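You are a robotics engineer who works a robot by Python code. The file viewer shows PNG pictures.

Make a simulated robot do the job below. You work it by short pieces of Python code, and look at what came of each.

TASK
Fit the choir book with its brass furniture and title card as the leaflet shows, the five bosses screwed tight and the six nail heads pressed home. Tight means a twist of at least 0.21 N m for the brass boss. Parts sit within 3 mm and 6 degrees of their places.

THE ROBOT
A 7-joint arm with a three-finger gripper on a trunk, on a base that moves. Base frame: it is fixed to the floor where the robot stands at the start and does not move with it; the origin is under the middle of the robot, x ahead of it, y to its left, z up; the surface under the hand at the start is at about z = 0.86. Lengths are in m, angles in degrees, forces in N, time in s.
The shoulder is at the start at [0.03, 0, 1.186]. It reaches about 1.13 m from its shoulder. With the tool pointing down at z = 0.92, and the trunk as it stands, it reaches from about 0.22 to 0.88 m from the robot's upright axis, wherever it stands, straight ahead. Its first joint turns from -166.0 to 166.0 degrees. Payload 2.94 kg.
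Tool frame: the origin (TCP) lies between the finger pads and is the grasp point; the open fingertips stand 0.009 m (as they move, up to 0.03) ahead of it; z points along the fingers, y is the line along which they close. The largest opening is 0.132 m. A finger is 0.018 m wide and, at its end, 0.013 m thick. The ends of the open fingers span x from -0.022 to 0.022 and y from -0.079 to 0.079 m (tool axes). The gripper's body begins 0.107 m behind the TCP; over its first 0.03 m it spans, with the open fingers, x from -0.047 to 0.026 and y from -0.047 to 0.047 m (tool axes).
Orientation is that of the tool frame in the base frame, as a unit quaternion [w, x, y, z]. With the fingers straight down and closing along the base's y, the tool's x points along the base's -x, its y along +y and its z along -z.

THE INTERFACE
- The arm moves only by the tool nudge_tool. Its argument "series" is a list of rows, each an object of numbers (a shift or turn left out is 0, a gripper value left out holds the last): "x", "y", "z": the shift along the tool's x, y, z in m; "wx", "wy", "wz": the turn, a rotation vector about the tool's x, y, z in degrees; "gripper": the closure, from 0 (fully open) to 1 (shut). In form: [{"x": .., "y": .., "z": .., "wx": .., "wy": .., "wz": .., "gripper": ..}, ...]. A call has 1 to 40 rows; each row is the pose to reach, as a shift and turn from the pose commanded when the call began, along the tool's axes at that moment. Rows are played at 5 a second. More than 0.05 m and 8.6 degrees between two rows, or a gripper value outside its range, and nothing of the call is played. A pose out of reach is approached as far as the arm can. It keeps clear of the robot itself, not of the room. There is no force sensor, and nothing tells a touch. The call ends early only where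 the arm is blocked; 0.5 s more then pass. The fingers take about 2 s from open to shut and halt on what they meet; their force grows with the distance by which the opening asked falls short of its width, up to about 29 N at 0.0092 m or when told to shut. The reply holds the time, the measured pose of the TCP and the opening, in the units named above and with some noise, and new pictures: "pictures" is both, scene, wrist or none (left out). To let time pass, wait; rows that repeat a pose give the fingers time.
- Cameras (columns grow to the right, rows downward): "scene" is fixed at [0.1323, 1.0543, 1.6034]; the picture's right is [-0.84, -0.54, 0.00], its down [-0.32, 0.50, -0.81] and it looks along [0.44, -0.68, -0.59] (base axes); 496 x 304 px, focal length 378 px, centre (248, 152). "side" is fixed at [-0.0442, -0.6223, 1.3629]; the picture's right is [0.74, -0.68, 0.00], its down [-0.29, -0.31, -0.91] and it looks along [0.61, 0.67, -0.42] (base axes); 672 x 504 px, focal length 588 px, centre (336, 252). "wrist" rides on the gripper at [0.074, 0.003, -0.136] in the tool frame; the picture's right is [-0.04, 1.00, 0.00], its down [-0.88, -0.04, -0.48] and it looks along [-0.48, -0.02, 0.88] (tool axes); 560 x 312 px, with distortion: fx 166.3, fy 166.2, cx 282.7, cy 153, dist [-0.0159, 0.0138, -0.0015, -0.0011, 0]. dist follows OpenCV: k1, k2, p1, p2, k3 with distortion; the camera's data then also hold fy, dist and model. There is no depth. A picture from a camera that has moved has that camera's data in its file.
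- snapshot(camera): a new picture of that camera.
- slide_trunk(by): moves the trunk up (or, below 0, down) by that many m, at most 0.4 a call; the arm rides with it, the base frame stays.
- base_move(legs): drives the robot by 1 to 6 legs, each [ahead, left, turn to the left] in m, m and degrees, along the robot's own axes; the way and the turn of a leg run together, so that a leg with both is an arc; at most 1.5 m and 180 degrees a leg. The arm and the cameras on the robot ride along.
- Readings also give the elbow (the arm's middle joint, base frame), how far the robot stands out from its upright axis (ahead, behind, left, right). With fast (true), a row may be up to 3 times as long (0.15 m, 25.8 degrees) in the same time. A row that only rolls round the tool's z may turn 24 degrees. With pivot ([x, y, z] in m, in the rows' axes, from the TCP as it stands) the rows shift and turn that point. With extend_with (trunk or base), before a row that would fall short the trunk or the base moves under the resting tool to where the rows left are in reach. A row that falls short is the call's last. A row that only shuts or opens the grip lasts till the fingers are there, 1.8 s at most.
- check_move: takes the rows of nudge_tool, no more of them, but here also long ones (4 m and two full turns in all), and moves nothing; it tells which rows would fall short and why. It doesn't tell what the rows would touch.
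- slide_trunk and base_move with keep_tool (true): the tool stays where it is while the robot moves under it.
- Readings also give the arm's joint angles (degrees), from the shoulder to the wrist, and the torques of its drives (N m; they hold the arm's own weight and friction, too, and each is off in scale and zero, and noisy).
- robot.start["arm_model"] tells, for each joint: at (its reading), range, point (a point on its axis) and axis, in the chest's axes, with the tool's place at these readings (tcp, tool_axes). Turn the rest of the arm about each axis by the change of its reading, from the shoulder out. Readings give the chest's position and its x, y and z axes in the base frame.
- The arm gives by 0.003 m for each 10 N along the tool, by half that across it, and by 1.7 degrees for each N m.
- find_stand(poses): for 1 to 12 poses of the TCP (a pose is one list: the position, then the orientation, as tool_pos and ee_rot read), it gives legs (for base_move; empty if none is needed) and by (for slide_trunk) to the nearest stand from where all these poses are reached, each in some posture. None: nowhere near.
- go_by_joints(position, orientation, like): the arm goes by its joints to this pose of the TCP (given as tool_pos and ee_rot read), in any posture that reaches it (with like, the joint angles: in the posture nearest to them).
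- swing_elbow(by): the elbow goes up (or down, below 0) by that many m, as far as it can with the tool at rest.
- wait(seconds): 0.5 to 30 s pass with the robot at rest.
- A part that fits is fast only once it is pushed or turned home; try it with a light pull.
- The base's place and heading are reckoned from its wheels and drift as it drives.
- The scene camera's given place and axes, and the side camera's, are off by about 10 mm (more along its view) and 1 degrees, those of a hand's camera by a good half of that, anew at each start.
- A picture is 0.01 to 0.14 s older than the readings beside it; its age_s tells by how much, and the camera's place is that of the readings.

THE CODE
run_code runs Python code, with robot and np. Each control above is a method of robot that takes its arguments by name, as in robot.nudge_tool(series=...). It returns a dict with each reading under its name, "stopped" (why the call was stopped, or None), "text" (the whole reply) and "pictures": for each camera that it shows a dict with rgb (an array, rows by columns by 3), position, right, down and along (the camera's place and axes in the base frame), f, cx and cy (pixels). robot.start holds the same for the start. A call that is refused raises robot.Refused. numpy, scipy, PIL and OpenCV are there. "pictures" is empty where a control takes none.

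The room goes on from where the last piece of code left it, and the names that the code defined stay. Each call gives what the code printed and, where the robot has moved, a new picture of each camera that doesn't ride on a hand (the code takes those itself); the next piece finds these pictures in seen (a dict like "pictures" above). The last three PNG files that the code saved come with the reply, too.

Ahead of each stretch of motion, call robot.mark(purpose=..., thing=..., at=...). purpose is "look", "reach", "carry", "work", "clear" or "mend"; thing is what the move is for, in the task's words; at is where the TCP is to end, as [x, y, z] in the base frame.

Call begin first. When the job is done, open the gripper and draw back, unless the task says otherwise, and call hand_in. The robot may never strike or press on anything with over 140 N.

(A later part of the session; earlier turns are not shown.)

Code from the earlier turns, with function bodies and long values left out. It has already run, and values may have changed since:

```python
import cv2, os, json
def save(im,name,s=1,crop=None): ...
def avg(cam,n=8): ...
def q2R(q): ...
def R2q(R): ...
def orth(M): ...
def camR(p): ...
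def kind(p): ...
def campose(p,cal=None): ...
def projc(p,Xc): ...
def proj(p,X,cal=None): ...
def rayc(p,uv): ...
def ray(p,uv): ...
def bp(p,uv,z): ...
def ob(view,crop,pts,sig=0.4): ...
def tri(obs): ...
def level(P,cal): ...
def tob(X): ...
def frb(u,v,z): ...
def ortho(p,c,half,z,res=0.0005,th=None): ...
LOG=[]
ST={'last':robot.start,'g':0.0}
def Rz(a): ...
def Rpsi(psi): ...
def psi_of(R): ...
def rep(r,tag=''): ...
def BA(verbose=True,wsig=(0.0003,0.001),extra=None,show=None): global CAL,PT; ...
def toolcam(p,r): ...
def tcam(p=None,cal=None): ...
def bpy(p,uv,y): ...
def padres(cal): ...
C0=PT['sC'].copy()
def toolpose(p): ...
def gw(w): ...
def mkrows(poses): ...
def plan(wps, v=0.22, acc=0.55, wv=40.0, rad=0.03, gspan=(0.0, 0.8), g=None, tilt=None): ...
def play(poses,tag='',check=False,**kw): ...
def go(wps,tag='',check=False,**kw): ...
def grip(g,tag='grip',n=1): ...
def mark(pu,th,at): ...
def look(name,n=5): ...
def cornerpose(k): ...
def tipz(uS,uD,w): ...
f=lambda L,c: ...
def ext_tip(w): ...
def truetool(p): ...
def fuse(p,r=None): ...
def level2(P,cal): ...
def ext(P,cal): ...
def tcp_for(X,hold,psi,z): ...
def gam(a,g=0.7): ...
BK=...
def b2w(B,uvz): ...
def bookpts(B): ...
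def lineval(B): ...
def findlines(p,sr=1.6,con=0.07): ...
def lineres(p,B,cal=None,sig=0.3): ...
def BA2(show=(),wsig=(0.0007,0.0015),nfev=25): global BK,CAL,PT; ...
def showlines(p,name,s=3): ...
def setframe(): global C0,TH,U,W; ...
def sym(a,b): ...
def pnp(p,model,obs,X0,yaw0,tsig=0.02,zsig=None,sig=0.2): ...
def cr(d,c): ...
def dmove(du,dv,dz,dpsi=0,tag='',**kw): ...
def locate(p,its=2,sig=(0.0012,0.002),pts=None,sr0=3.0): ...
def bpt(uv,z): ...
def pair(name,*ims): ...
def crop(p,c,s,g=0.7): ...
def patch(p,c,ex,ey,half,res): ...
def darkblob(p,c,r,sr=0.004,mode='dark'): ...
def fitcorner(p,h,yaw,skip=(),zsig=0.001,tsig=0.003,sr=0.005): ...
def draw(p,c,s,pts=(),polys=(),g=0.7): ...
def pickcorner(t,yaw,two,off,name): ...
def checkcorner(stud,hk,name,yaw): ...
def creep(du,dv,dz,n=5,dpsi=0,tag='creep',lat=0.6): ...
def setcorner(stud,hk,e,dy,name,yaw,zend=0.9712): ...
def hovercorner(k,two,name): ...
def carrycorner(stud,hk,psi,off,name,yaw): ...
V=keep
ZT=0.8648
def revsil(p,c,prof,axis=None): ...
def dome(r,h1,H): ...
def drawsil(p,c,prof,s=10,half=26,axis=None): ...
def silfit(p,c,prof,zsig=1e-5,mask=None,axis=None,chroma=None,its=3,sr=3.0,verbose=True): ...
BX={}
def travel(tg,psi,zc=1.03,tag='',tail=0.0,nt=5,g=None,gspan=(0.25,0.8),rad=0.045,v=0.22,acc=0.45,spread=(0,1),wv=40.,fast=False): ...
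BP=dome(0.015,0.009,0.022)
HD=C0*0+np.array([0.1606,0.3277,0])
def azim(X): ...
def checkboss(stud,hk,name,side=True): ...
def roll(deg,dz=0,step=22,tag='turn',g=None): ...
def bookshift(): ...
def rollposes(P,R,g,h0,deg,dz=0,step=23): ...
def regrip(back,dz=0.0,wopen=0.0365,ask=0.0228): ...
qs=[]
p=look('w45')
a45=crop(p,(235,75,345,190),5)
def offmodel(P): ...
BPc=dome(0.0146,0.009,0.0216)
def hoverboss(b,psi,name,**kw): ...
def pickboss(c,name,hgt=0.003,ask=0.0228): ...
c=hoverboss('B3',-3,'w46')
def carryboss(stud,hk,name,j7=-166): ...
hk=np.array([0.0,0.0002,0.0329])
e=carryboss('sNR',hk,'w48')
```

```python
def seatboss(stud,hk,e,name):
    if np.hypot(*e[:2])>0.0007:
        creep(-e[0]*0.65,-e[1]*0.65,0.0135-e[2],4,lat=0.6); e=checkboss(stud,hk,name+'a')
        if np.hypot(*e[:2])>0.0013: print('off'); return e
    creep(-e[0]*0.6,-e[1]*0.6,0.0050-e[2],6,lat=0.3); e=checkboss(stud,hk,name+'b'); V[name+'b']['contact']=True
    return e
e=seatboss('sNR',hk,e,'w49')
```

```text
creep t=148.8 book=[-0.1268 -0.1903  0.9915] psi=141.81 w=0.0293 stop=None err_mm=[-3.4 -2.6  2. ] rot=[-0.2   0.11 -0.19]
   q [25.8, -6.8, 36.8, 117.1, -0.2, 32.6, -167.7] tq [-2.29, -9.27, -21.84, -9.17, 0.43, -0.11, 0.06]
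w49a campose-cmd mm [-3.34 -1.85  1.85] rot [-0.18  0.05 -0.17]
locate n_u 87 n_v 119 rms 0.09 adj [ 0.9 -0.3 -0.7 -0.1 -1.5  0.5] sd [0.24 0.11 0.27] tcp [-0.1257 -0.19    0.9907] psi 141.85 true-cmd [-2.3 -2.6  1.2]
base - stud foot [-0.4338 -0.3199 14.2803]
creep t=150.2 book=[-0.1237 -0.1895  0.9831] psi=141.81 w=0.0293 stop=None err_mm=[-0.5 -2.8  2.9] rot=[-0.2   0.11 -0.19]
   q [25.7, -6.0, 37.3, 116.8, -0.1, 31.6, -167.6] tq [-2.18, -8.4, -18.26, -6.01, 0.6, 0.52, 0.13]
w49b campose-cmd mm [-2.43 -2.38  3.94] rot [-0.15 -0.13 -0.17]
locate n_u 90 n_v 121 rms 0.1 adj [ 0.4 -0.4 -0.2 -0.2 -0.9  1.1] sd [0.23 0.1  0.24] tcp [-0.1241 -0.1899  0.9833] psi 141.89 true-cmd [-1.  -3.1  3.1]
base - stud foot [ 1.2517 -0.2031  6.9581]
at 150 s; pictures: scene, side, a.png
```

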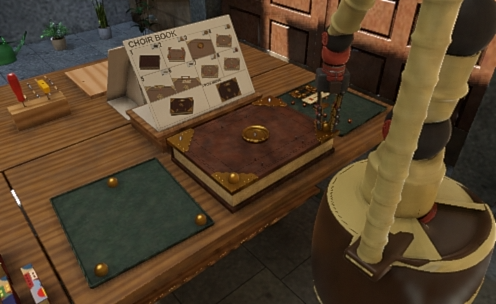

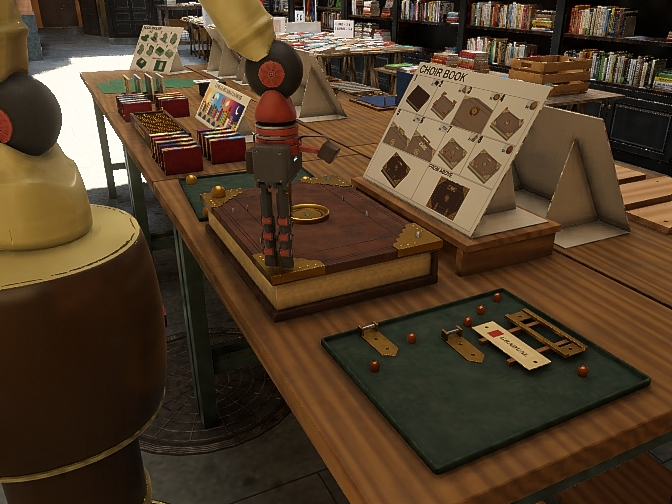

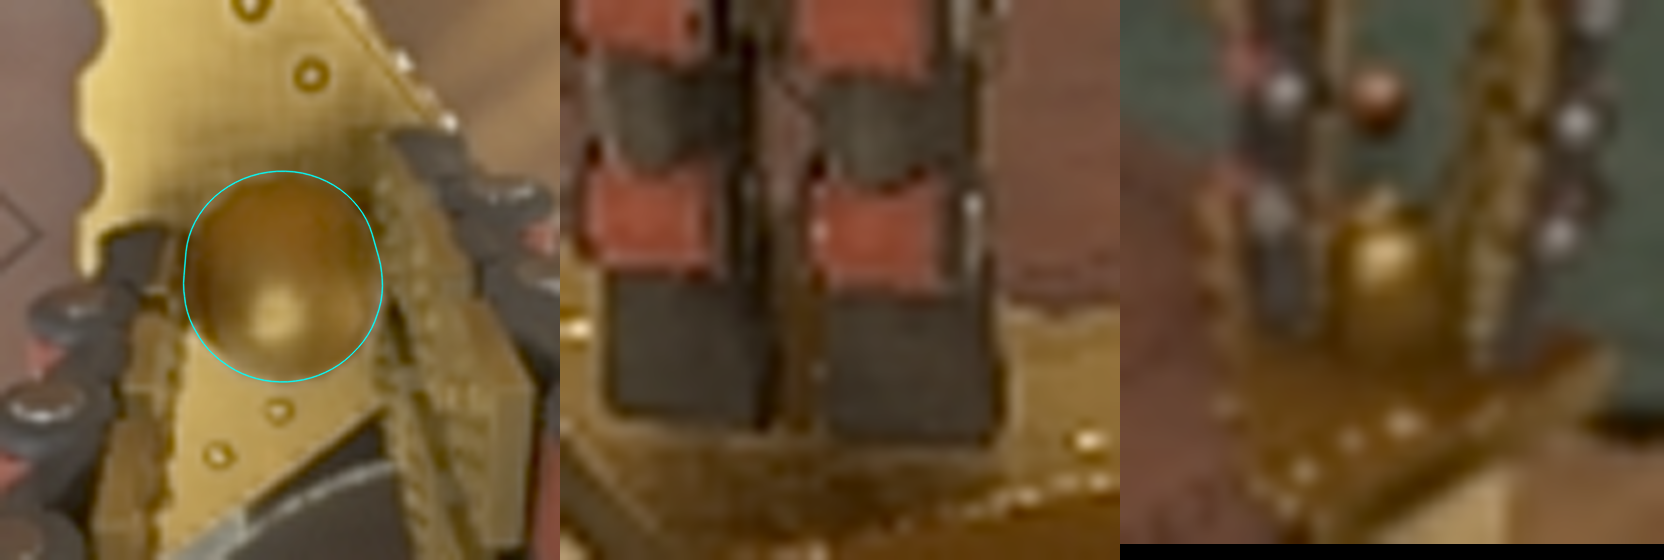

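```python
hk[0]=-0.0008
def rundown(stud,hk,e,name,wopen=0.0365):
    mark('work','brass boss',ST['P']-[0,0,0.003])
    j7=ST['last']['joint angles'][6]; a=166-j7
    r=roll(a,-0.0004); e=checkboss(stud,hk,name+'1'); V[name+'1']['contact']=True
    z0=offmodel(ST['P'])[2]
    for i in (2,3):
        want=BK['z']+(0.0069-0.00115*(i-1))+0.0337-z0
        r=regrip(333,want-ST['P'][2],wopen=wopen)
        r=roll(333,-0.0011); e=checkboss(stud,hk,name+str(i)); V[name+str(i)]['contact']=True
        if r['joint torques'][6]>0.27: break
    return e
e=rundown('sNR',hk,e,'w50_')
```

```text
turn t=154.1 book=[-0.1247 -0.1905  0.9829] psi=168.43 w=0.0293 stop=None err_mm=[-1.8 -3.5  3.1] rot=[ 0.16 -0.28  0.03]
   q [26.0, -5.7, 37.1, 116.9, 0.7, 31.6, 164.7] tq [-1.85, -9.12, -18.89, -6.05, 0.55, 0.86, 0.14]
w50_1 campose-cmd mm [-1.97 -2.84  3.22] rot [ 0.24 -0.3   0.17]
locate n_u 145 n_v 62 rms 0.12 adj [ 0.8  0.6 -1.   1.1 -0.4  4.1] sd [0.35 0.2  0.24] tcp [-0.1243 -0.1896  0.9819] psi 168.74 true-cmd [-1.2 -2.7  2.1]
base - stud foot [0.338  0.5393 5.5476]
regrip t=159.6 book=[-0.1257 -0.1891  0.9826] psi=141.56 w=0.0293 stop=None err_mm=[-2.3 -1.8  0.2] rot=[-0.2   0.11  0.15]
   q [25.5, -6.1, 37.3, 116.9, -0.4, 31.5, -166.9] tq [-3.02, -10.29, -23.35, -9.67, 1.27, 0.04, 0.12]
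turn t=163.4 book=[-0.1262 -0.1905  0.9816] psi=168.54 w=0.0293 stop=None err_mm=[-3.2 -3.   0.3] rot=[0.   0.   0.14]
   q [25.7, -5.7, 36.9, 117.2, 0.1, 31.4, 165.6] tq [-2.42, -11.12, -22.59, -8.54, 1.14, 0.08, 0.11]
w50_2 campose-cmd mm [-4.14 -2.53  1.12] rot [0.01 0.03 0.12]
locate n_u 144 n_v 62 rms 0.1 adj [ 1.6  1.1 -0.4  0.9 -1.3  5.8] sd [0.4  0.19 0.23] tcp [-0.1254 -0.1891  0.9816] psi 168.87 true-cmd [-2.  -1.9  0.3]
base - stud foot [-0.8366  0.8348  5.2072]
regrip t=168.4 book=[-0.1265 -0.1907  0.9819] psi=141.56 w=0.0293 stop=None err_mm=[-3.5 -3.1  0.6] rot=[ 0.1  -0.05  0.15]
   q [25.8, -5.7, 37.1, 117.0, 0.2, 31.6, -167.8] tq [-2.33, -10.03, -23.01, -8.98, 0.88, 0.0, 0.1]
turn t=172.4 book=[-0.1265 -0.1903  0.9794] psi=168.18 w=0.0285 stop=None err_mm=[-3.4 -2.7 -0.8] rot=[-0.19  0.17 -0.22]
   q [25.5, -5.4, 37.0, 117.0, -0.4, 31.4, 166.5] tq [-3.62, -9.82, -22.51, -9.72, 1.72, -0.75, 0.14]
w50_3 campose-cmd mm [-3.87 -1.99  1.58] rot [-0.11  0.2  -0.26]
locate n_u 143 n_v 62 rms 0.09 adj [ 1.6 -0.4 -0.   4.3  0.4  4. ] sd [0.36 0.22 0.25] tcp [-0.1254 -0.1897  0.9807] psi 168.39 true-cmd [-2.2 -2.5  0.6]
base - stud foot [-0.9693  0.249   4.337 ]
at 172 s; pictures: scene, side, a.png
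```

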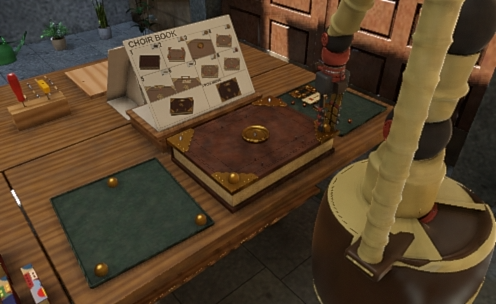

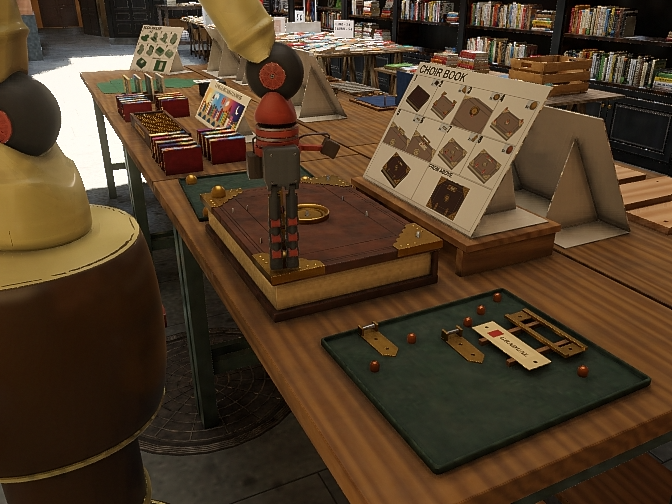

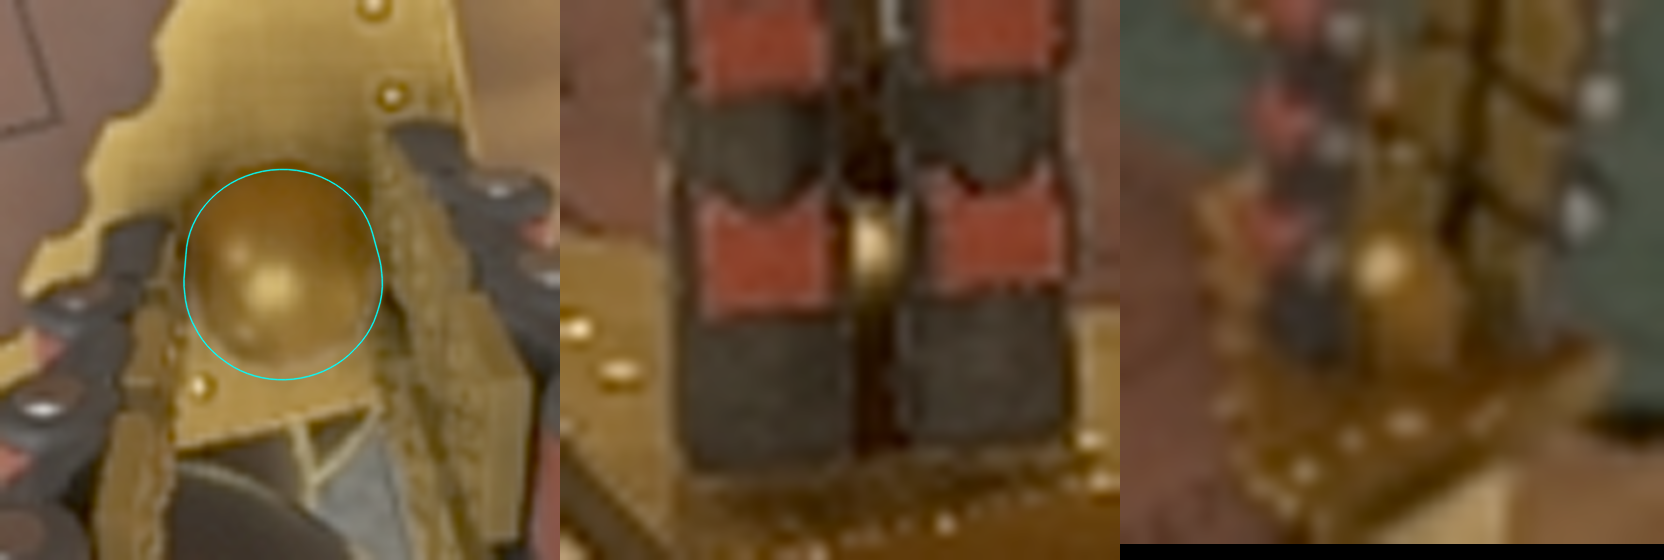

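```python
def latfix(n=2,gain=1.0):
    tq=np.mean([l[1]['joint torques'] for l in LOG[-n:]],0); d=ST['P']-HD; d[2]=0; r_=np.linalg.norm(d); d/=r_; t_=np.array([-d[1],d[0],0])
    sh=gain*(d*(tq[5]-0.13)*0.0006+t_*(tq[0]+1.45)/r_*0.00015); n_=np.linalg.norm(sh)
    return sh*min(1,0.0012/max(n_,1e-9))
def regrip(back,dz=0.0,wopen=0.0365,ask=0.0228,sh=np.zeros(3)):
    ps=[(ST['P']+sh*0,ST['R'],gw(wopen),0)]
    rp=rollposes(ST['P'],ST['R'],gw(wopen),0,-back,dz)
    ps+=[(P+sh*(i+1)/len(rp),R,g,h) for i,(P,R,g,h) in enumerate(rp)]
    ps.append((ps[-1][0],ps[-1][1],gw(ask),ps[-1][3]))
    return play(ps,'regrip')
def rollslow(deg,dz=0):
    ps=rollposes(ST['P'],ST['R'],ST['g'],0,deg-9,dz) if deg>9 else []
    P,R,g,h=ps[-1] if ps else (ST['P'],ST['R'],ST['g'],0)
    ps+=[(P,R@Rz(a),g,h+a) for a in ((5,7.5,9) if deg>=9 else (deg/2,deg))]
    return play(ps,'tighten')
def tighten(stud,hk,name,first=130,wopen=0.0365):
    want=BK['z']+0.0033+0.0335-offmodel(ST['P'])[2]
    regrip(ST['last']['joint angles'][6]+166,want-ST['P'][2],wopen=wopen,ask=0.0185,sh=latfix())
    tot=first; r=rollslow(first,-0.0005); hits=[]
    while True:
        tq=r['joint torques'][6]; hits.append(tq)
        if len(hits)>=2 and min(hits[-2:])>=0.33: print('TIGHT after',tot,hits); break
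        a=4 if tq>=0.3 else (14 if tq>=0.2 else 32)
        if r['joint angles'][6]+a>168: print('end of range',tot,hits); break
        r=rollslow(a); tot+=a
    e=checkboss(stud,hk,name); V[name]['contact']=True
tighten('sNR',hk,'w51')
```

```text
regrip t=177.5 book=[-0.1262 -0.191   0.9799] psi=141.05 w=0.0296 stop=None err_mm=[-2.7 -3.3  0.1] rot=[-0.09  0.31  0.14]
   q [25.6, -5.6, 37.3, 116.9, -0.3, 31.3, -166.5] tq [-2.04, -10.24, -22.85, -9.24, 0.71, 0.01, 0.08]
tighten t=180.0 book=[-0.1279 -0.1914  0.9799] psi=11.55 w=0.0285 stop=None err_mm=[-4.5 -3.2  0.6] rot=[-0.11  0.12  0.64]
   q [25.7, -5.6, 37.3, 117.0, -0.4, 31.3, -37.0] tq [-3.27, -10.61, -23.38, -10.34, 2.05, -0.35, 0.3]
tighten t=180.6 book=[-0.1269 -0.1907  0.979 ] psi=7.52 w=0.0294 stop=None err_mm=[-3.3 -2.8 -0.3] rot=[0.03 0.34 0.62]
   q [25.7, -5.4, 37.2, 116.9, -0.3, 31.5, -33.2] tq [-2.26, -10.53, -23.16, -9.03, 1.67, 0.25, 0.24]
tighten t=181.8 book=[-0.1254 -0.1902  0.979 ] psi=-6.84 w=0.0291 stop=None err_mm=[-1.8 -2.8 -0.3] rot=[-0.09  0.14  0.25]
   q [25.6, -5.4, 37.2, 116.8, -0.5, 31.2, -18.6] tq [-2.6, -10.21, -21.05, -6.95, 1.84, 0.65, 0.11]
tighten t=182.8 book=[-0.1264 -0.1909  0.9785] psi=-38.29 w=0.0297 stop=None err_mm=[-2.9 -3.1 -0.8] rot=[ 0.15 -0.21  0.81]
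   q [25.8, -5.5, 37.2, 117.0, 0.2, 31.1, 12.1] tq [-1.88, -10.19, -22.38, -9.83, 1.23, -0.54, 0.27]
tighten t=183.8 book=[-0.1252 -0.1917  0.9787] psi=-52.22 w=0.0293 stop=None err_mm=[-2.  -4.3 -0.6] rot=[-0.23 -0.12  0.87]
   q [25.8, -5.6, 37.3, 117.1, -0.2, 30.9, 26.5] tq [-2.31, -10.77, -22.3, -8.27, 1.29, 0.56, 0.26]
tighten t=184.9 book=[-0.1266 -0.1881  0.979 ] psi=-66.74 w=0.0293 stop=None err_mm=[-2.2 -0.4 -0.3] rot=[-0.08  0.08  0.35]
   q [25.7, -5.5, 37.2, 117.0, -0.1, 31.2, 41.0] tq [-1.41, -9.56, -22.19, -8.51, 0.87, 0.04, 0.2]
tighten t=185.9 book=[-0.1263 -0.1886  0.9801] psi=-80.36 w=0.0293 stop=None err_mm=[-2.1 -1.   0.8] rot=[0.19 0.31 0.74]
   q [25.6, -5.2, 37.1, 116.8, 0.3, 31.4, 54.3] tq [-1.56, -10.25, -23.55, -11.09, 1.0, -1.72, 0.44]
tighten t=186.8 book=[-0.1259 -0.1886  0.9788] psi=-84.10 w=0.0296 stop=None err_mm=[-1.7 -1.1 -0.5] rot=[0.12 0.39 0.99]
   q [25.6, -5.2, 37.1, 116.8, -0.1, 31.5, 58.5] tq [-1.45, -11.1, -23.94, -9.8, 1.13, -0.64, 0.43]
TIGHT after 226 [0.3, 0.24, 0.11, 0.27, 0.26, 0.2, 0.44, 0.43]
w51 campose-cmd mm [-1.91 -0.59  0.2 ] rot [0.16 0.24 0.8 ]
locate n_u 77 n_v 95 rms 0.14 adj [ 0.4 -0.2  0.2  0.6 -1.2  1. ] sd [0.18 0.27 0.26] tcp [-0.1253 -0.1883  0.9792] psi -84.14 true-cmd [-1.1 -0.9 -0. ]
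base - stud foot [0.1511 0.9565 2.8474]
at 187 s; pictures: scene, side, a.png
```

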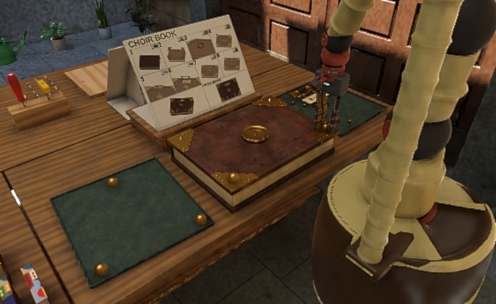

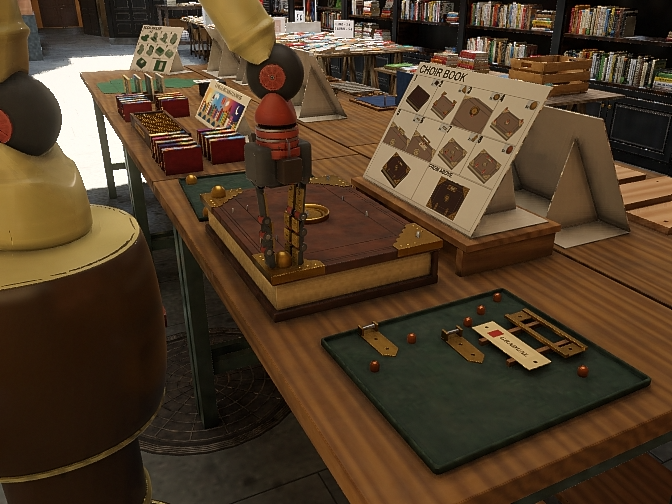

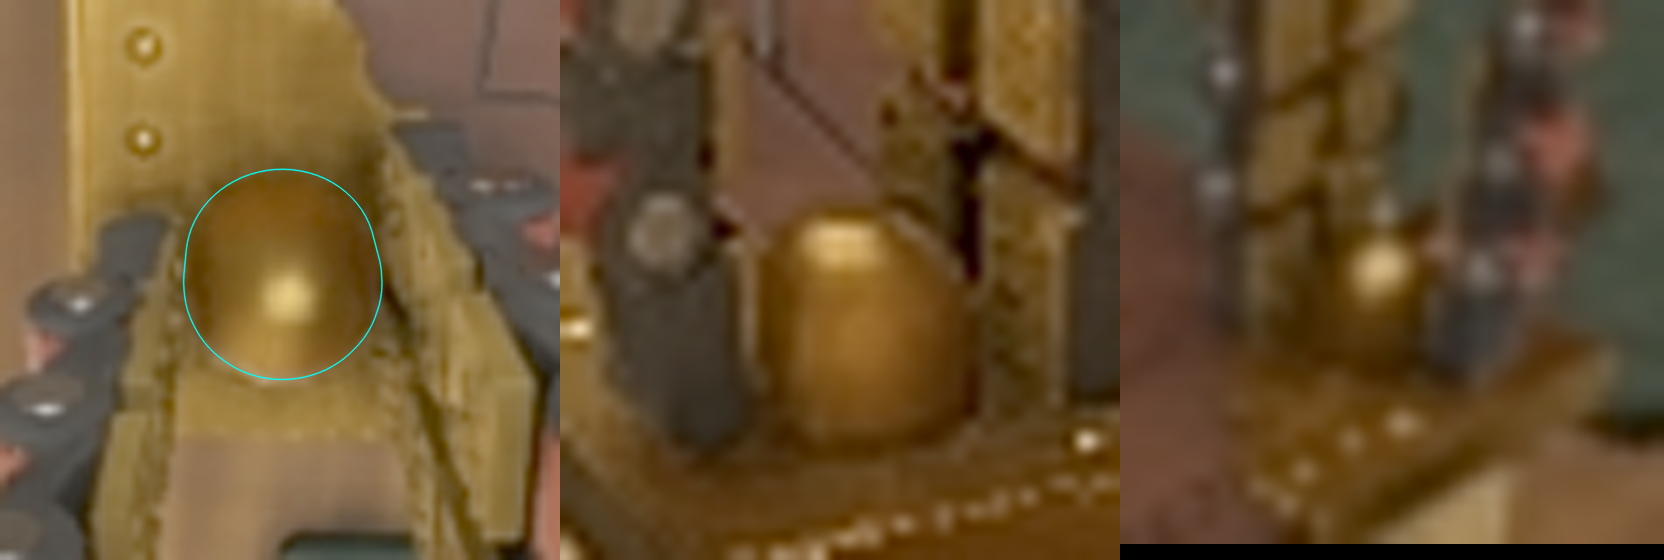

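```python
mark('clear','brass boss',ST['P']+[0,0,0.035])
grip(gw(0.042),'open')
p=look('w52'); fuse(p); locate(p)
print(ST['psi'])
c=hoverboss('B4',45,'w53')
S=avg('side',5); a0=drawsil(S,np.r_[PT['sNR'][:2],BK['z']+0.0022],BP,s=16,half=16)
hk=pickboss(c,'w54',hgt=0.0068)
pair('a.png',a0,crop(V['w53'],(0,0,560,312),2))
```

```text
open t=187.5 book=[-0.1249 -0.1884  0.9796] psi=-85.08 w=0.0416 stop=None err_mm=[-0.7 -1.2  0.3] rot=[ 0.16 -0.02  0.01]
   q [25.7, -5.5, 37.1, 117.0, 0.4, 31.2, 58.8] tq [-1.3, -10.51, -21.93, -8.1, 0.47, -0.09, 0.17]
w52 campose-cmd mm [-2.08 -2.09  0.82] rot [ 0.06 -0.13  0.06]
locate n_u 79 n_v 91 rms 0.13 adj [ 0.8  1.   0.2  1.3 -0.7  1.4] sd [0.18 0.29 0.25] tcp [-0.1248 -0.1876  0.98  ] psi -84.98 true-cmd [-0.4 -0.5  0.7]
-85.09429598324164
hover B4 t=193.6 book=[-0.1042  0.5679  0.9299] psi=45.05 w=0.0416 stop=None err_mm=[-4.1 -0.4 -1.1] rot=[-0.11 -0.03  0.05]
   q [-58.2, 36.5, 24.5, 69.6, -0.2, 49.1, 13.2] tq [-1.85, -23.38, -30.27, -11.47, 0.4, -0.04, 0.18]
w53 campose-cmd mm [-4.06 -0.55 -0.6 ] rot [-0.22  0.06 -0.05]
locate n_u 0 n_v 0 rms nan adj [0. 0. 0. 0. 0. 0.] sd [1.2 1.2 1.2] tcp [-0.1042  0.5678  0.9302] psi 45.0 true-cmd [-4.1 -0.5 -0.9]
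sil [-0.1047  0.5675  0.8648] grow px -0.31 n 48 mad 0.12
down t=194.7 book=[-0.1032  0.5673  0.9031] psi=45.05 w=0.0416 stop=None err_mm=[-1.6 -1.4  0.9] rot=[-0.11 -0.03  0.05]
   q [-58.2, 38.2, 25.4, 69.3, -0.2, 46.9, 13.2] tq [-1.81, -23.7, -29.88, -11.65, 0.29, 0.04, 0.1]
w54 campose-cmd mm [-3.84 -1.95  2.07] rot [-0.21 -0.01  0.  ]
sil [-0.1043  0.5687  0.8648] grow px -0.25 n 48 mad 0.25
boss base in tool [-1.3772  1.5399 38.892 ]
close t=195.7 book=[-0.1031  0.5673  0.9032] psi=45.05 w=0.0291 stop=None err_mm=[-1.5 -1.5  1. ] rot=[-0.25  0.06  0.05]
   q [-58.2, 38.3, 25.4, 69.2, -0.2, 47.0, 13.2] tq [-1.48, -22.89, -30.54, -11.7, 0.31, 0.02, 0.15]
w54c campose-cmd mm [-3.69 -2.12  2.16] rot [-0.29  0.05  0.  ]
at 196 s; pictures: scene, side, b.png, a.png
```

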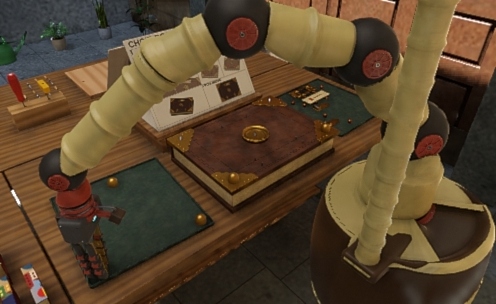

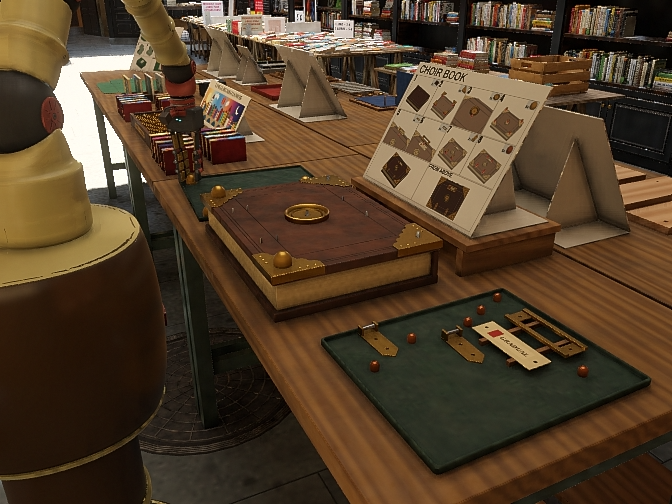

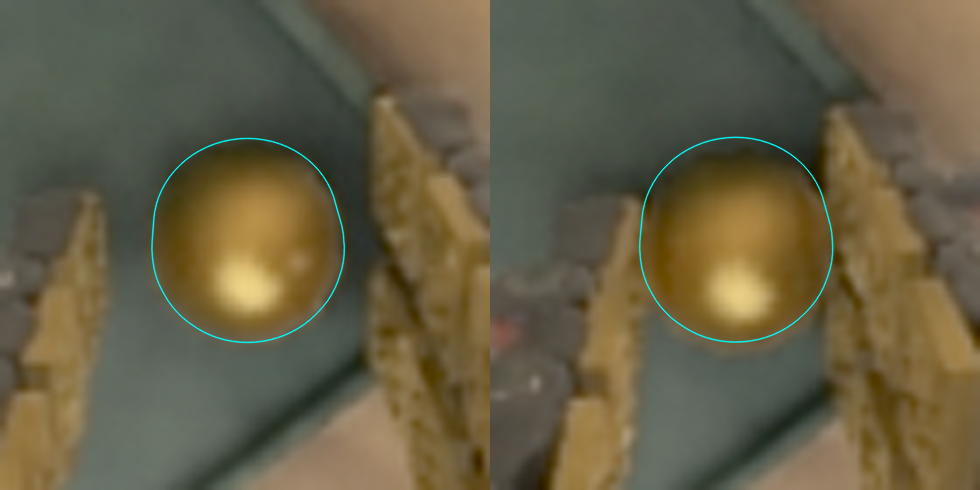

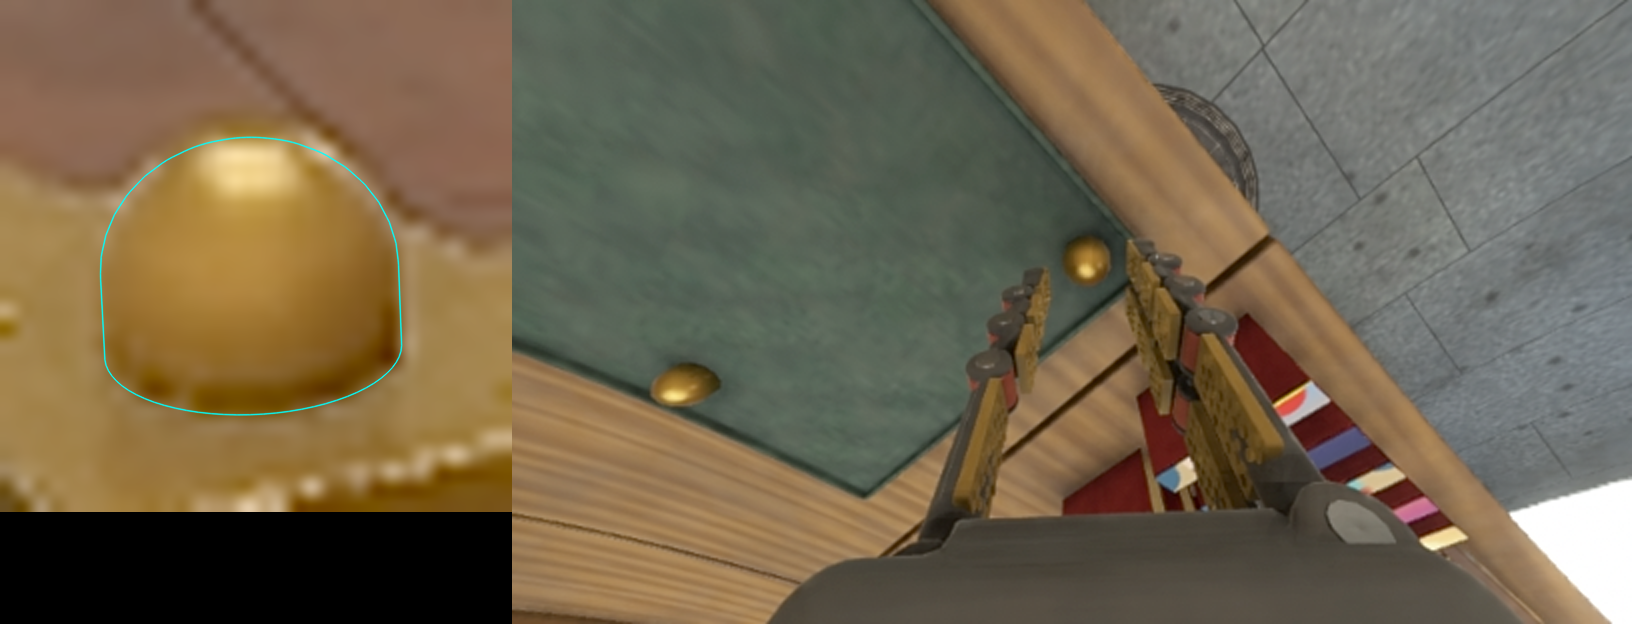

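```python
BP=dome(0.015,0.010,0.0238)
hk=np.array([-0.0014,0.0003,0.0388])
e=carryboss('sC',hk,'w55')
os.rename('a.png','b.png')
def intool(p,hk): 
    P,R=truetool(p); return P+R@hk
pair('a.png',*[drawsil(V[v],intool(V[v],h_),BP,s=10,half=22) for v,h_ in [('w30c',[-0.001,0.0002,0.034]),('w47c',[-0.001,0.0002,0.0329]),('w54c',hk),('w55',hk)]])
```

```text
carry t=200.8 book=[ 0.0024 -0.0002  0.999 ] psi=168.68 w=0.0291 stop=None err_mm=[-1.  -1.9  1.7] rot=[0.17 0.19 0.08]
   q [-2.6, 3.0, 34.2, 104.3, 0.3, 38.5, -166.5] tq [-1.46, -14.17, -25.78, -10.42, 0.44, 0.05, 0.05]
w55 campose-cmd mm [-3.01 -0.85  2.32] rot [0.19 0.23 0.04]
locate n_u 99 n_v 194 rms 0.13 adj [ 0.5 -0.3 -0.4  0.1 -1.7 -0.5] sd [0.12 0.17 0.04] tcp [ 0.0021 -0.      0.9988] psi 168.64 true-cmd [-1.3 -1.6  1.5]
base - stud foot [ 0.5337  0.0749 16.4849]
at 201 s; pictures: scene, side, b.png, a.png
```

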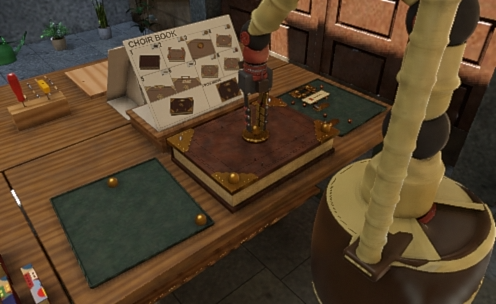

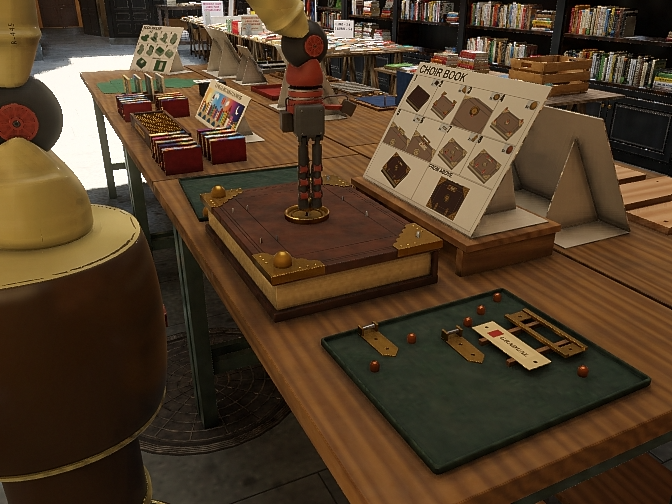

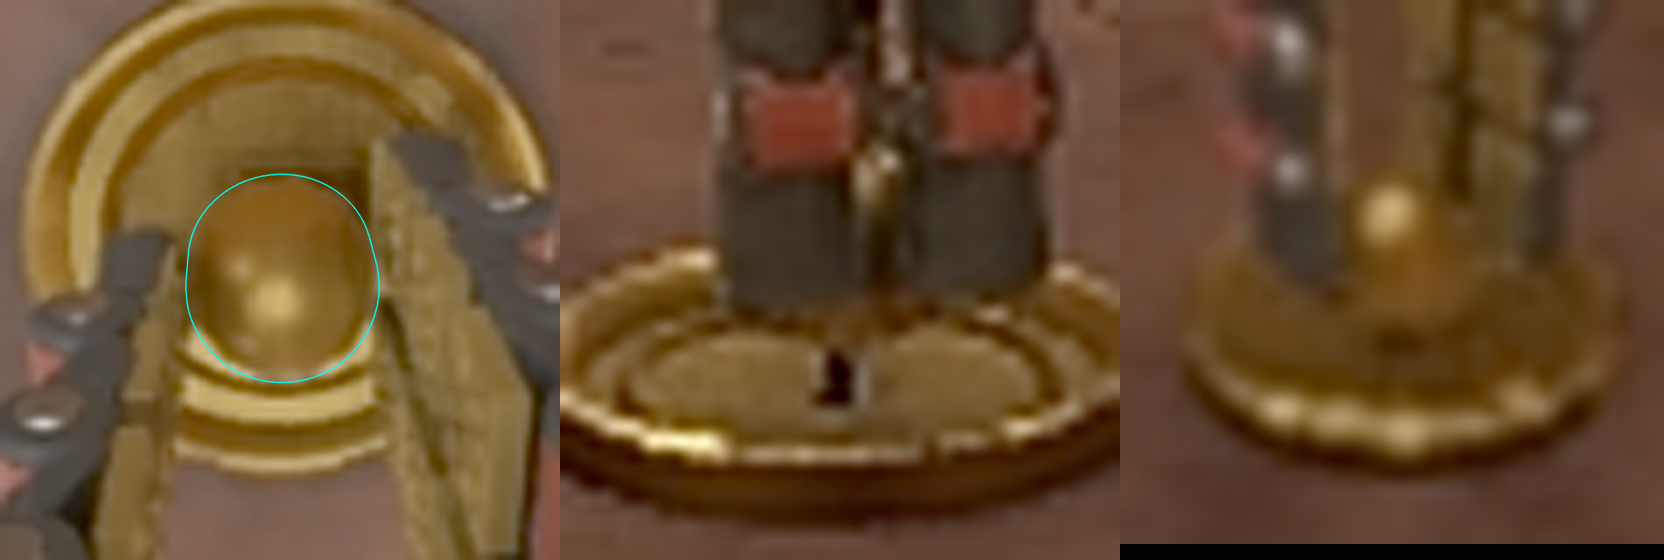

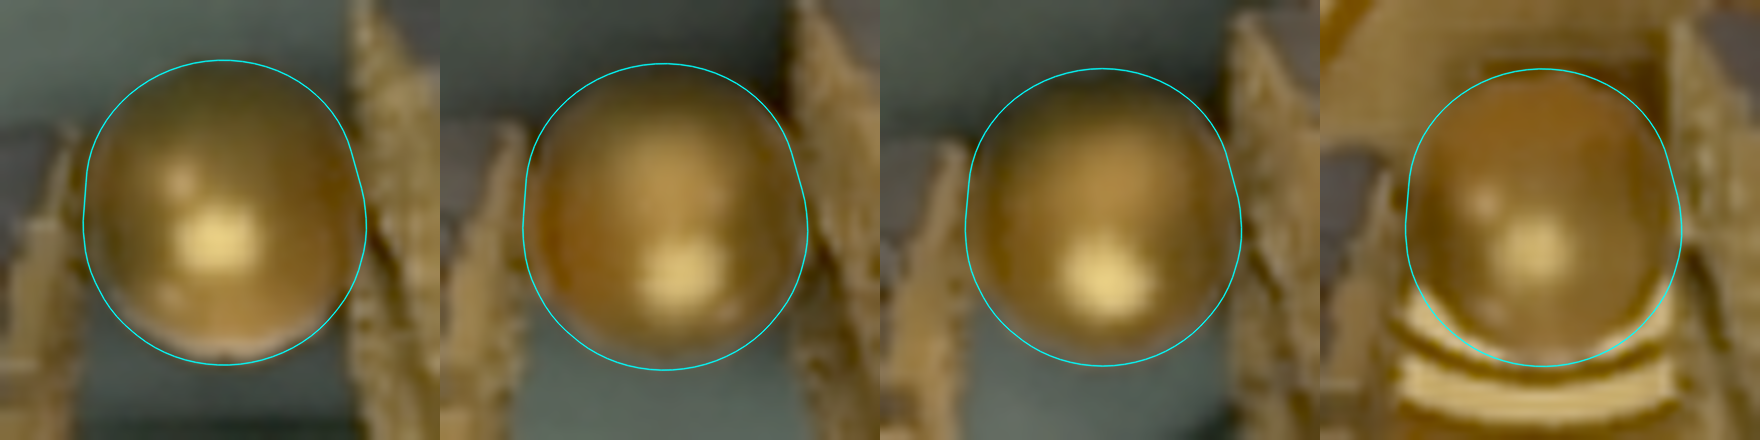

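```python
def rundown(stud,hk,e,name,wopen=0.0365,hold=0.0337):
    mark('work','brass boss',ST['P']-[0,0,0.003])
    j7=ST['last']['joint angles'][6]; a=166-j7
    r=roll(a,-0.0004); e=checkboss(stud,hk,name+'1'); V[name+'1']['contact']=True
    z0=offmodel(ST['P'])[2]
    for i in (2,3):
        want=BK['z']+(0.0066-0.0013*(i-1))+hold-z0
        r=regrip(333,want-ST['P'][2],wopen=wopen,sh=latfix(2,0.7))
        r=roll(333,-0.0012); e=checkboss(stud,hk,name+str(i)); V[name+str(i)]['contact']=True
        if r['joint torques'][6]>0.27: break
    return e
def tighten(stud,hk,name,first=80,wopen=0.0365,hold=0.0335,back=None):
    want=BK['z']+0.0028+hold-offmodel(ST['P'])[2]
    regrip(back or ST['last']['joint angles'][6]+166,want-ST['P'][2],wopen=wopen,ask=0.0185,sh=latfix())
    tot=first; r=rollslow(first,-0.0003); hits=[]; felt=False
    while True:
        tq=r['joint torques'][6]; lag=(psi_of(q2R(r['ee_rot']))-ST['psi']+180)%360-180; hits.append((tq,round(float(lag),2)))
        good=[1 for t_,l_ in hits if t_>=0.35 and l_>0.55]
        if len(good)>=2: print('TIGHT after',tot,hits); break
        felt=felt or tq>=0.23 or lag>0.55
        a=(3 if tq>=0.35 else 6) if felt else 30
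        if r['joint angles'][6]+a>168 or len(hits)>14: print('end of range',tot,hits); break
        r=rollslow(a); tot+=a
    e=checkboss(stud,hk,name); V[name]['contact']=True
hk[0]=-0.0016
e=seatboss('sC',hk,e-[0.0002,0,0],'w56')
if e[2]<0.008 and np.hypot(*e[:2])<0.002:
    e=rundown('sC',hk,e,'w57_',wopen=0.035,hold=0.036)
```

```text
creep t=202.2 book=[ 0.0012 -0.001   0.9885] psi=168.68 w=0.0291 stop=None err_mm=[-2.2 -2.3  2.7] rot=[0.17 0.19 0.08]
   q [-2.7, 3.6, 34.8, 104.2, 0.3, 37.3, -166.5] tq [-1.78, -12.87, -23.16, -8.63, 0.44, 0.26, 0.07]
w56b campose-cmd mm [-1.46 -1.15  4.11] rot [ 0.13  0.1  -0.02]
locate n_u 91 n_v 203 rms 0.11 adj [ 0.4 -0.1 -0.2  0.7 -0.8 -0.4] sd [0.1  0.16 0.03] tcp [ 0.0018 -0.0001  0.989 ] psi 168.62 true-cmd [-1.3 -1.7  3.2]
base - stud foot [0.1014 0.0202 6.7017]
turn t=206.0 book=[-0.0001 -0.0011  0.9872] psi=-163.52 w=0.0287 stop=None err_mm=[-3.5 -2.   1.8] rot=[0.35 0.11 0.37]
   q [-2.6, 3.6, 35.0, 104.1, 0.4, 37.1, 165.7] tq [-0.04, -13.59, -24.14, -9.66, -0.6, -0.52, 0.15]
w57_1 campose-cmd mm [-3.3  -1.55  2.21] rot [0.18 0.06 0.22]
locate n_u 92 n_v 199 rms 0.14 adj [ 1.9  1.7  0.1 -0.8 -0.2  8.2] sd [0.11 0.16 0.04] tcp [0.0014 0.0006 0.9875] psi -163.13 true-cmd [-1.5 -0.8  2.1]
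base - stud foot [-0.1043  0.0198  5.1824]
regrip t=211.5 book=[ 0.0027 -0.0007  0.9844] psi=169.27 w=0.0297 stop=None err_mm=[-0.6 -2.6  0.8] rot=[0.03 0.11 0.16]
   q [-2.7, 3.8, 35.4, 103.9, 0.1, 36.9, -166.9] tq [-0.86, -13.63, -25.21, -9.49, -0.11, 0.55, 0.04]
turn t=215.3 book=[0.0002 0.0009 0.9827] psi=-163.98 w=0.0293 stop=None err_mm=[-2.5 -0.3  0.3] rot=[ 0.12  0.11 -0.09]
   q [-2.7, 3.7, 35.5, 104.0, 0.3, 36.7, 166.3] tq [-0.78, -15.12, -28.41, -11.68, -0.22, -0.82, 0.17]
w57_2 campose-cmd mm [-3.93 -0.05  0.66] rot [ 0.14  0.12 -0.19]
locate n_u 86 n_v 204 rms 0.13 adj [ 0.8  0.5  0.3  1.3 -0.5 11.6] sd [0.1  0.15 0.04] tcp [0.0004 0.0009 0.9832] psi -163.37 true-cmd [-2.4 -0.4  0.7]
base - stud foot [-1.1816  0.2462  0.861 ]
regrip t=220.3 book=[ 0.0015 -0.0003  0.9829] psi=169.38 w=0.0306 stop=None err_mm=[-1.6 -2.   0.6] rot=[0.03 0.11 0.27]
   q [-2.7, 3.6, 35.7, 103.9, 0.1, 36.5, -166.8] tq [-1.05, -14.0, -25.18, -9.41, 0.41, 0.09, 0.03]
turn t=224.4 book=[ 0.0003 -0.      0.9811] psi=-164.10 w=0.03 stop=None err_mm=[-2.7 -1.4 -0. ] rot=[ 0.35  0.22 -0.21]
   q [-2.6, 3.8, 35.7, 103.7, 0.4, 36.8, 166.2] tq [-0.68, -13.37, -26.73, -10.75, -0.6, -0.39, 0.08]
w57_3 campose-cmd mm [-3.09 -0.54  1.83] rot [ 0.14  0.1  -0.23]
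locate n_u 88 n_v 205 rms 0.13 adj [ 0.9  0.1  0.3 -1.6 -1.5  3.2] sd [0.1  0.15 0.04] tcp [0.001  0.0004 0.9823] psi -163.93 true-cmd [-1.8 -1.3  1.1]
base - stud foot [-0.4916 -0.2952 -0.0304]
at 224 s; pictures: scene, side, a.png
```

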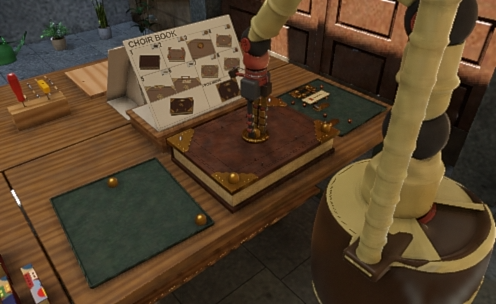

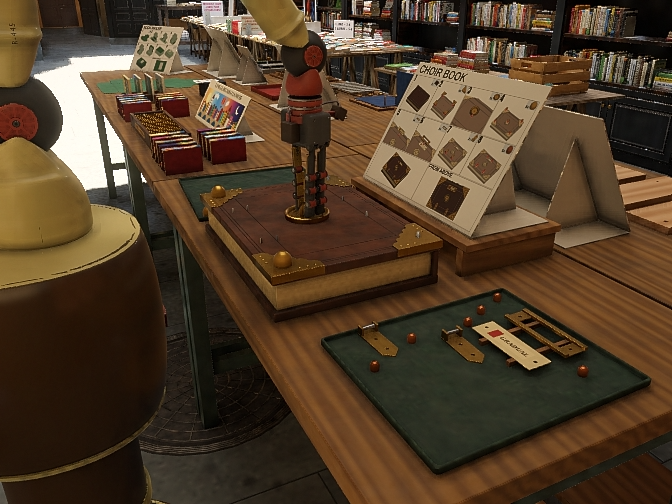

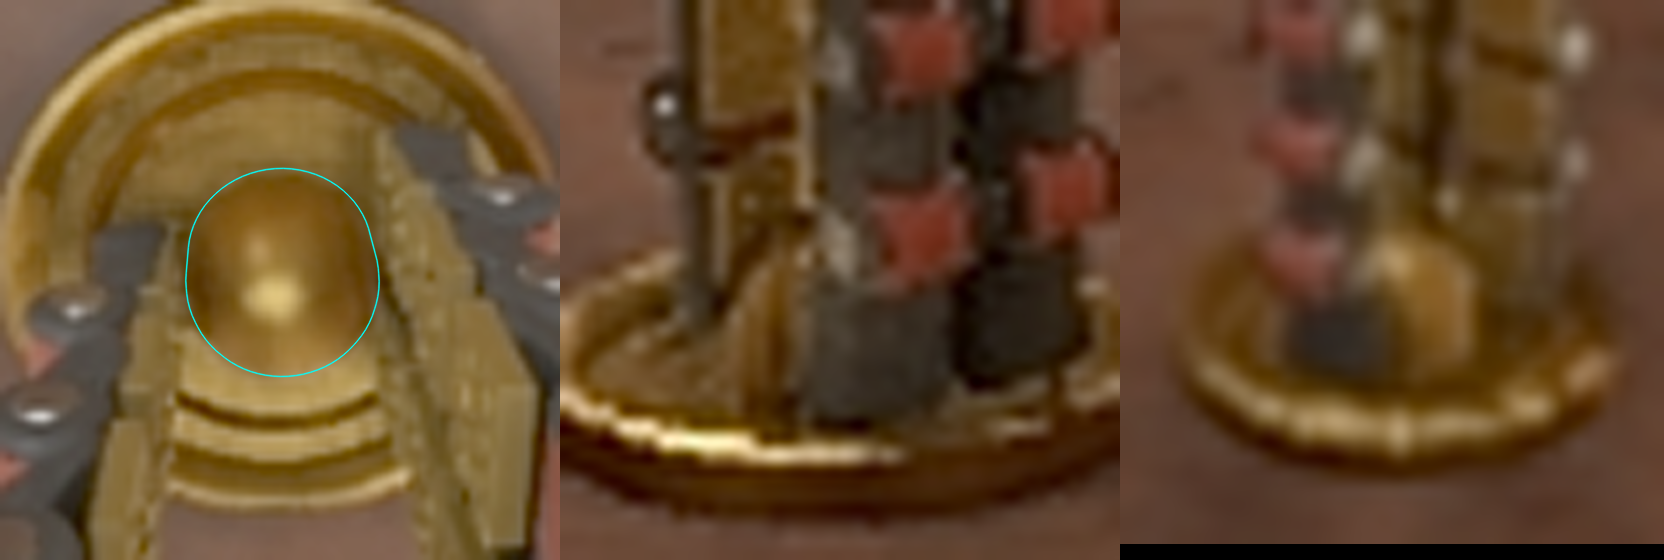

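```python
tighten('sC',hk,'w58',first=100,wopen=0.036,hold=0.0355)
```

```text
regrip t=229.8 book=[ 0.0014 -0.0001  0.981 ] psi=168.54 w=0.0291 stop=None err_mm=[-1.5 -2.   0.4] rot=[0.17 0.19 0.24]
   q [-2.7, 3.9, 35.9, 103.5, 0.3, 36.6, -166.3] tq [-2.61, -13.2, -24.4, -9.03, 0.81, 0.15, 0.08]
tighten t=231.7 book=[-0.0006 -0.0019  0.9801] psi=68.84 w=0.0288 stop=None err_mm=[-4.  -3.1 -0.2] rot=[-0.25  0.26  0.53]
   q [-2.9, 3.8, 35.9, 103.9, -0.5, 36.4, -65.7] tq [-3.18, -14.65, -26.2, -10.85, 1.98, -0.95, 0.25]
tighten t=232.4 book=[-0.001  -0.0021  0.9801] psi=63.05 w=0.0288 stop=None err_mm=[-4.4 -3.2 -0.2] rot=[-0.13  0.32  0.74]
   q [-2.8, 3.8, 35.9, 103.8, -0.4, 36.5, -60.1] tq [-2.66, -13.72, -27.99, -12.71, 2.04, -1.7, 0.24]
tighten t=233.2 book=[-0.0011 -0.002   0.9801] psi=57.02 w=0.0288 stop=None err_mm=[-4.5 -3.1 -0.2] rot=[-0.04  0.47  0.71]
   q [-2.8, 4.0, 35.8, 103.7, -0.2, 36.8, -54.2] tq [-3.04, -13.67, -27.77, -13.08, 2.15, -1.88, 0.27]
tighten t=233.8 book=[-0.0014 -0.0017  0.9803] psi=51.44 w=0.0288 stop=None err_mm=[-4.7 -2.7 -0. ] rot=[0.06 0.61 1.13]
   q [-2.8, 4.1, 35.8, 103.6, -0.3, 37.0, -48.5] tq [-3.13, -14.1, -28.13, -13.02, 2.24, -2.13, 0.38]
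tighten t=234.7 book=[-0.0014 -0.0014  0.9803] psi=48.00 w=0.0288 stop=None err_mm=[-4.6 -2.4 -0. ] rot=[0.1  0.5  0.69]
   q [-2.8, 4.0, 35.8, 103.6, -0.1, 36.8, -45.3] tq [-3.48, -14.33, -27.88, -13.75, 1.41, -2.69, 0.46]
TIGHT after 121 [(0.25, 0.53), (0.24, 0.74), (0.27, 0.71), (0.38, 1.13), (0.46, 0.69)]
w58 campose-cmd mm [-5.35 -2.48 -0.38] rot [0.05 0.43 0.7 ]
locate n_u 228 n_v 58 rms 0.12 adj [ 0.9  0.8  0.9 -6.2  2.6  4.1] sd [0.15 0.13 0.06] tcp [-0.0015 -0.0012  0.9806] psi 48.23 true-cmd [-4.6 -2.3  0.2]
base - stud foot [-0.9748 -0.1473 -1.7457]
at 235 s; pictures: scene, side, a.png
```

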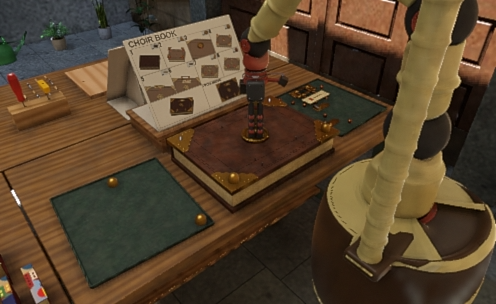

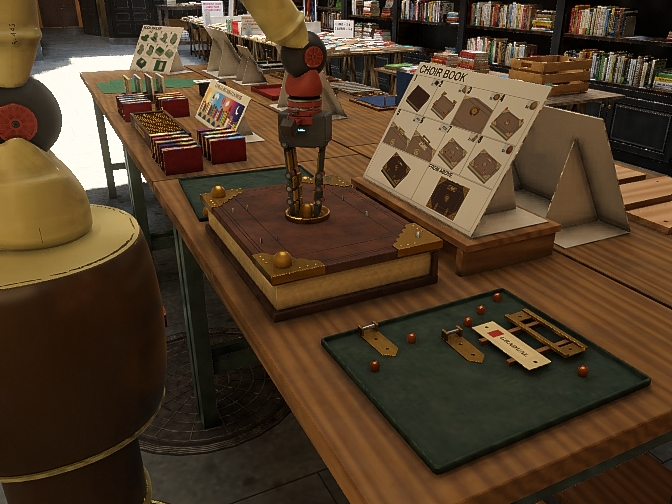

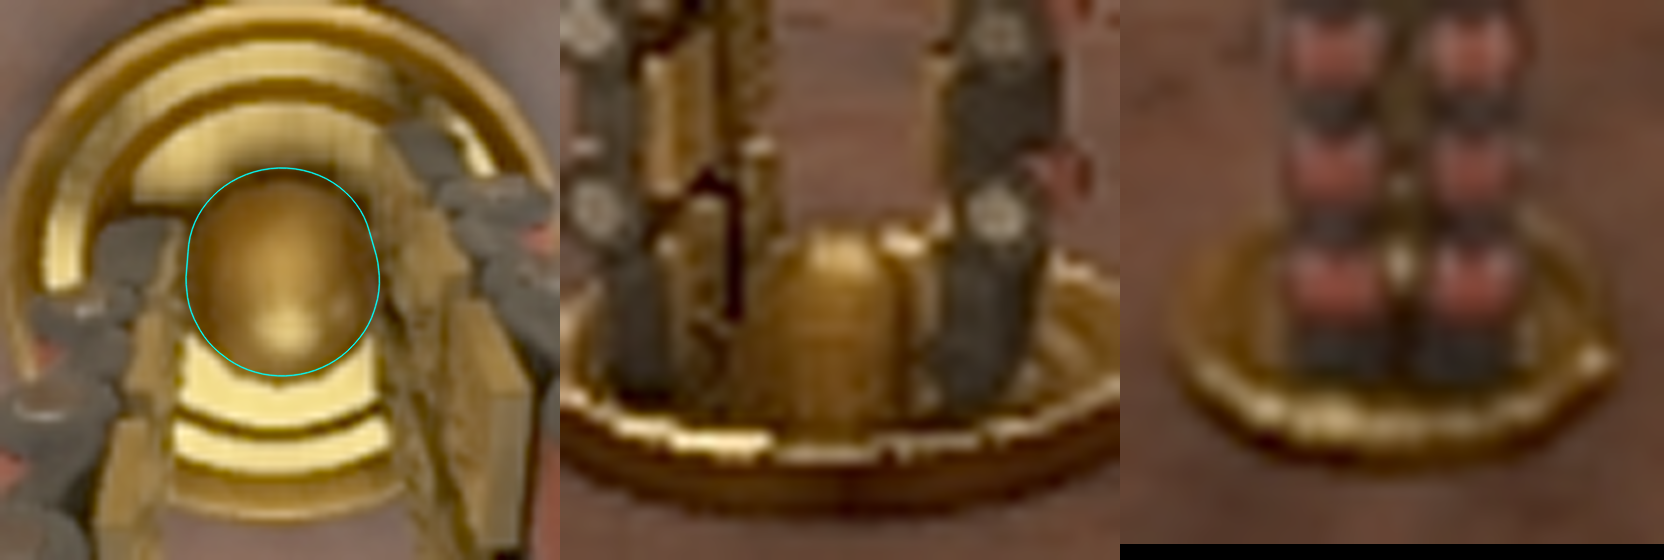

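```python
mark('clear','brass boss',ST['P']+[0,0,0.035])
grip(gw(0.0365),'open')
im,bk=ortho(V['w19'],BX['B5'],0.05,0.870,0.00025); a0=gam(im,0.5)
c=hoverboss('B5',150,'w59')
pair('a.png',a0,crop(V['w59'],(0,0,560,312),2))
```

```text
open t=235.6 book=[0.001  0.0016 0.9814] psi=47.41 w=0.0361 stop=None err_mm=[-1.4 -0.3  1.1] rot=[-0.27 -0.31  0.11]
   q [-3.0, 3.6, 35.9, 103.9, -0.1, 36.1, -44.5] tq [-1.67, -13.41, -24.34, -9.41, 0.57, 0.27, 0.14]
hover B5 t=239.8 book=[0.1713 0.4147 0.9304] psi=150.12 w=0.0414 stop=None err_mm=[-2.  -0.9  0.4] rot=[0.   0.   0.12]
   q [-34.3, 49.7, 18.1, 52.8, 0.1, 59.0, -116.0] tq [-1.75, -25.95, -32.46, -12.73, 0.31, 0.24, 0.12]
w59 campose-cmd mm [-2.42  0.27  2.86] rot [0.02 0.08 0.02]
locate n_u 0 n_v 0 rms nan adj [0. 0. 0. 0. 0. 0.] sd [1.2 1.2 1.2] tcp [0.171  0.4152 0.9316] psi 150.07 true-cmd [-2.2 -0.3  1.6]
sil [0.1704 0.4148 0.8648] grow px -0.39 n 48 mad 0.11
at 240 s; pictures: scene, side, a.png
```

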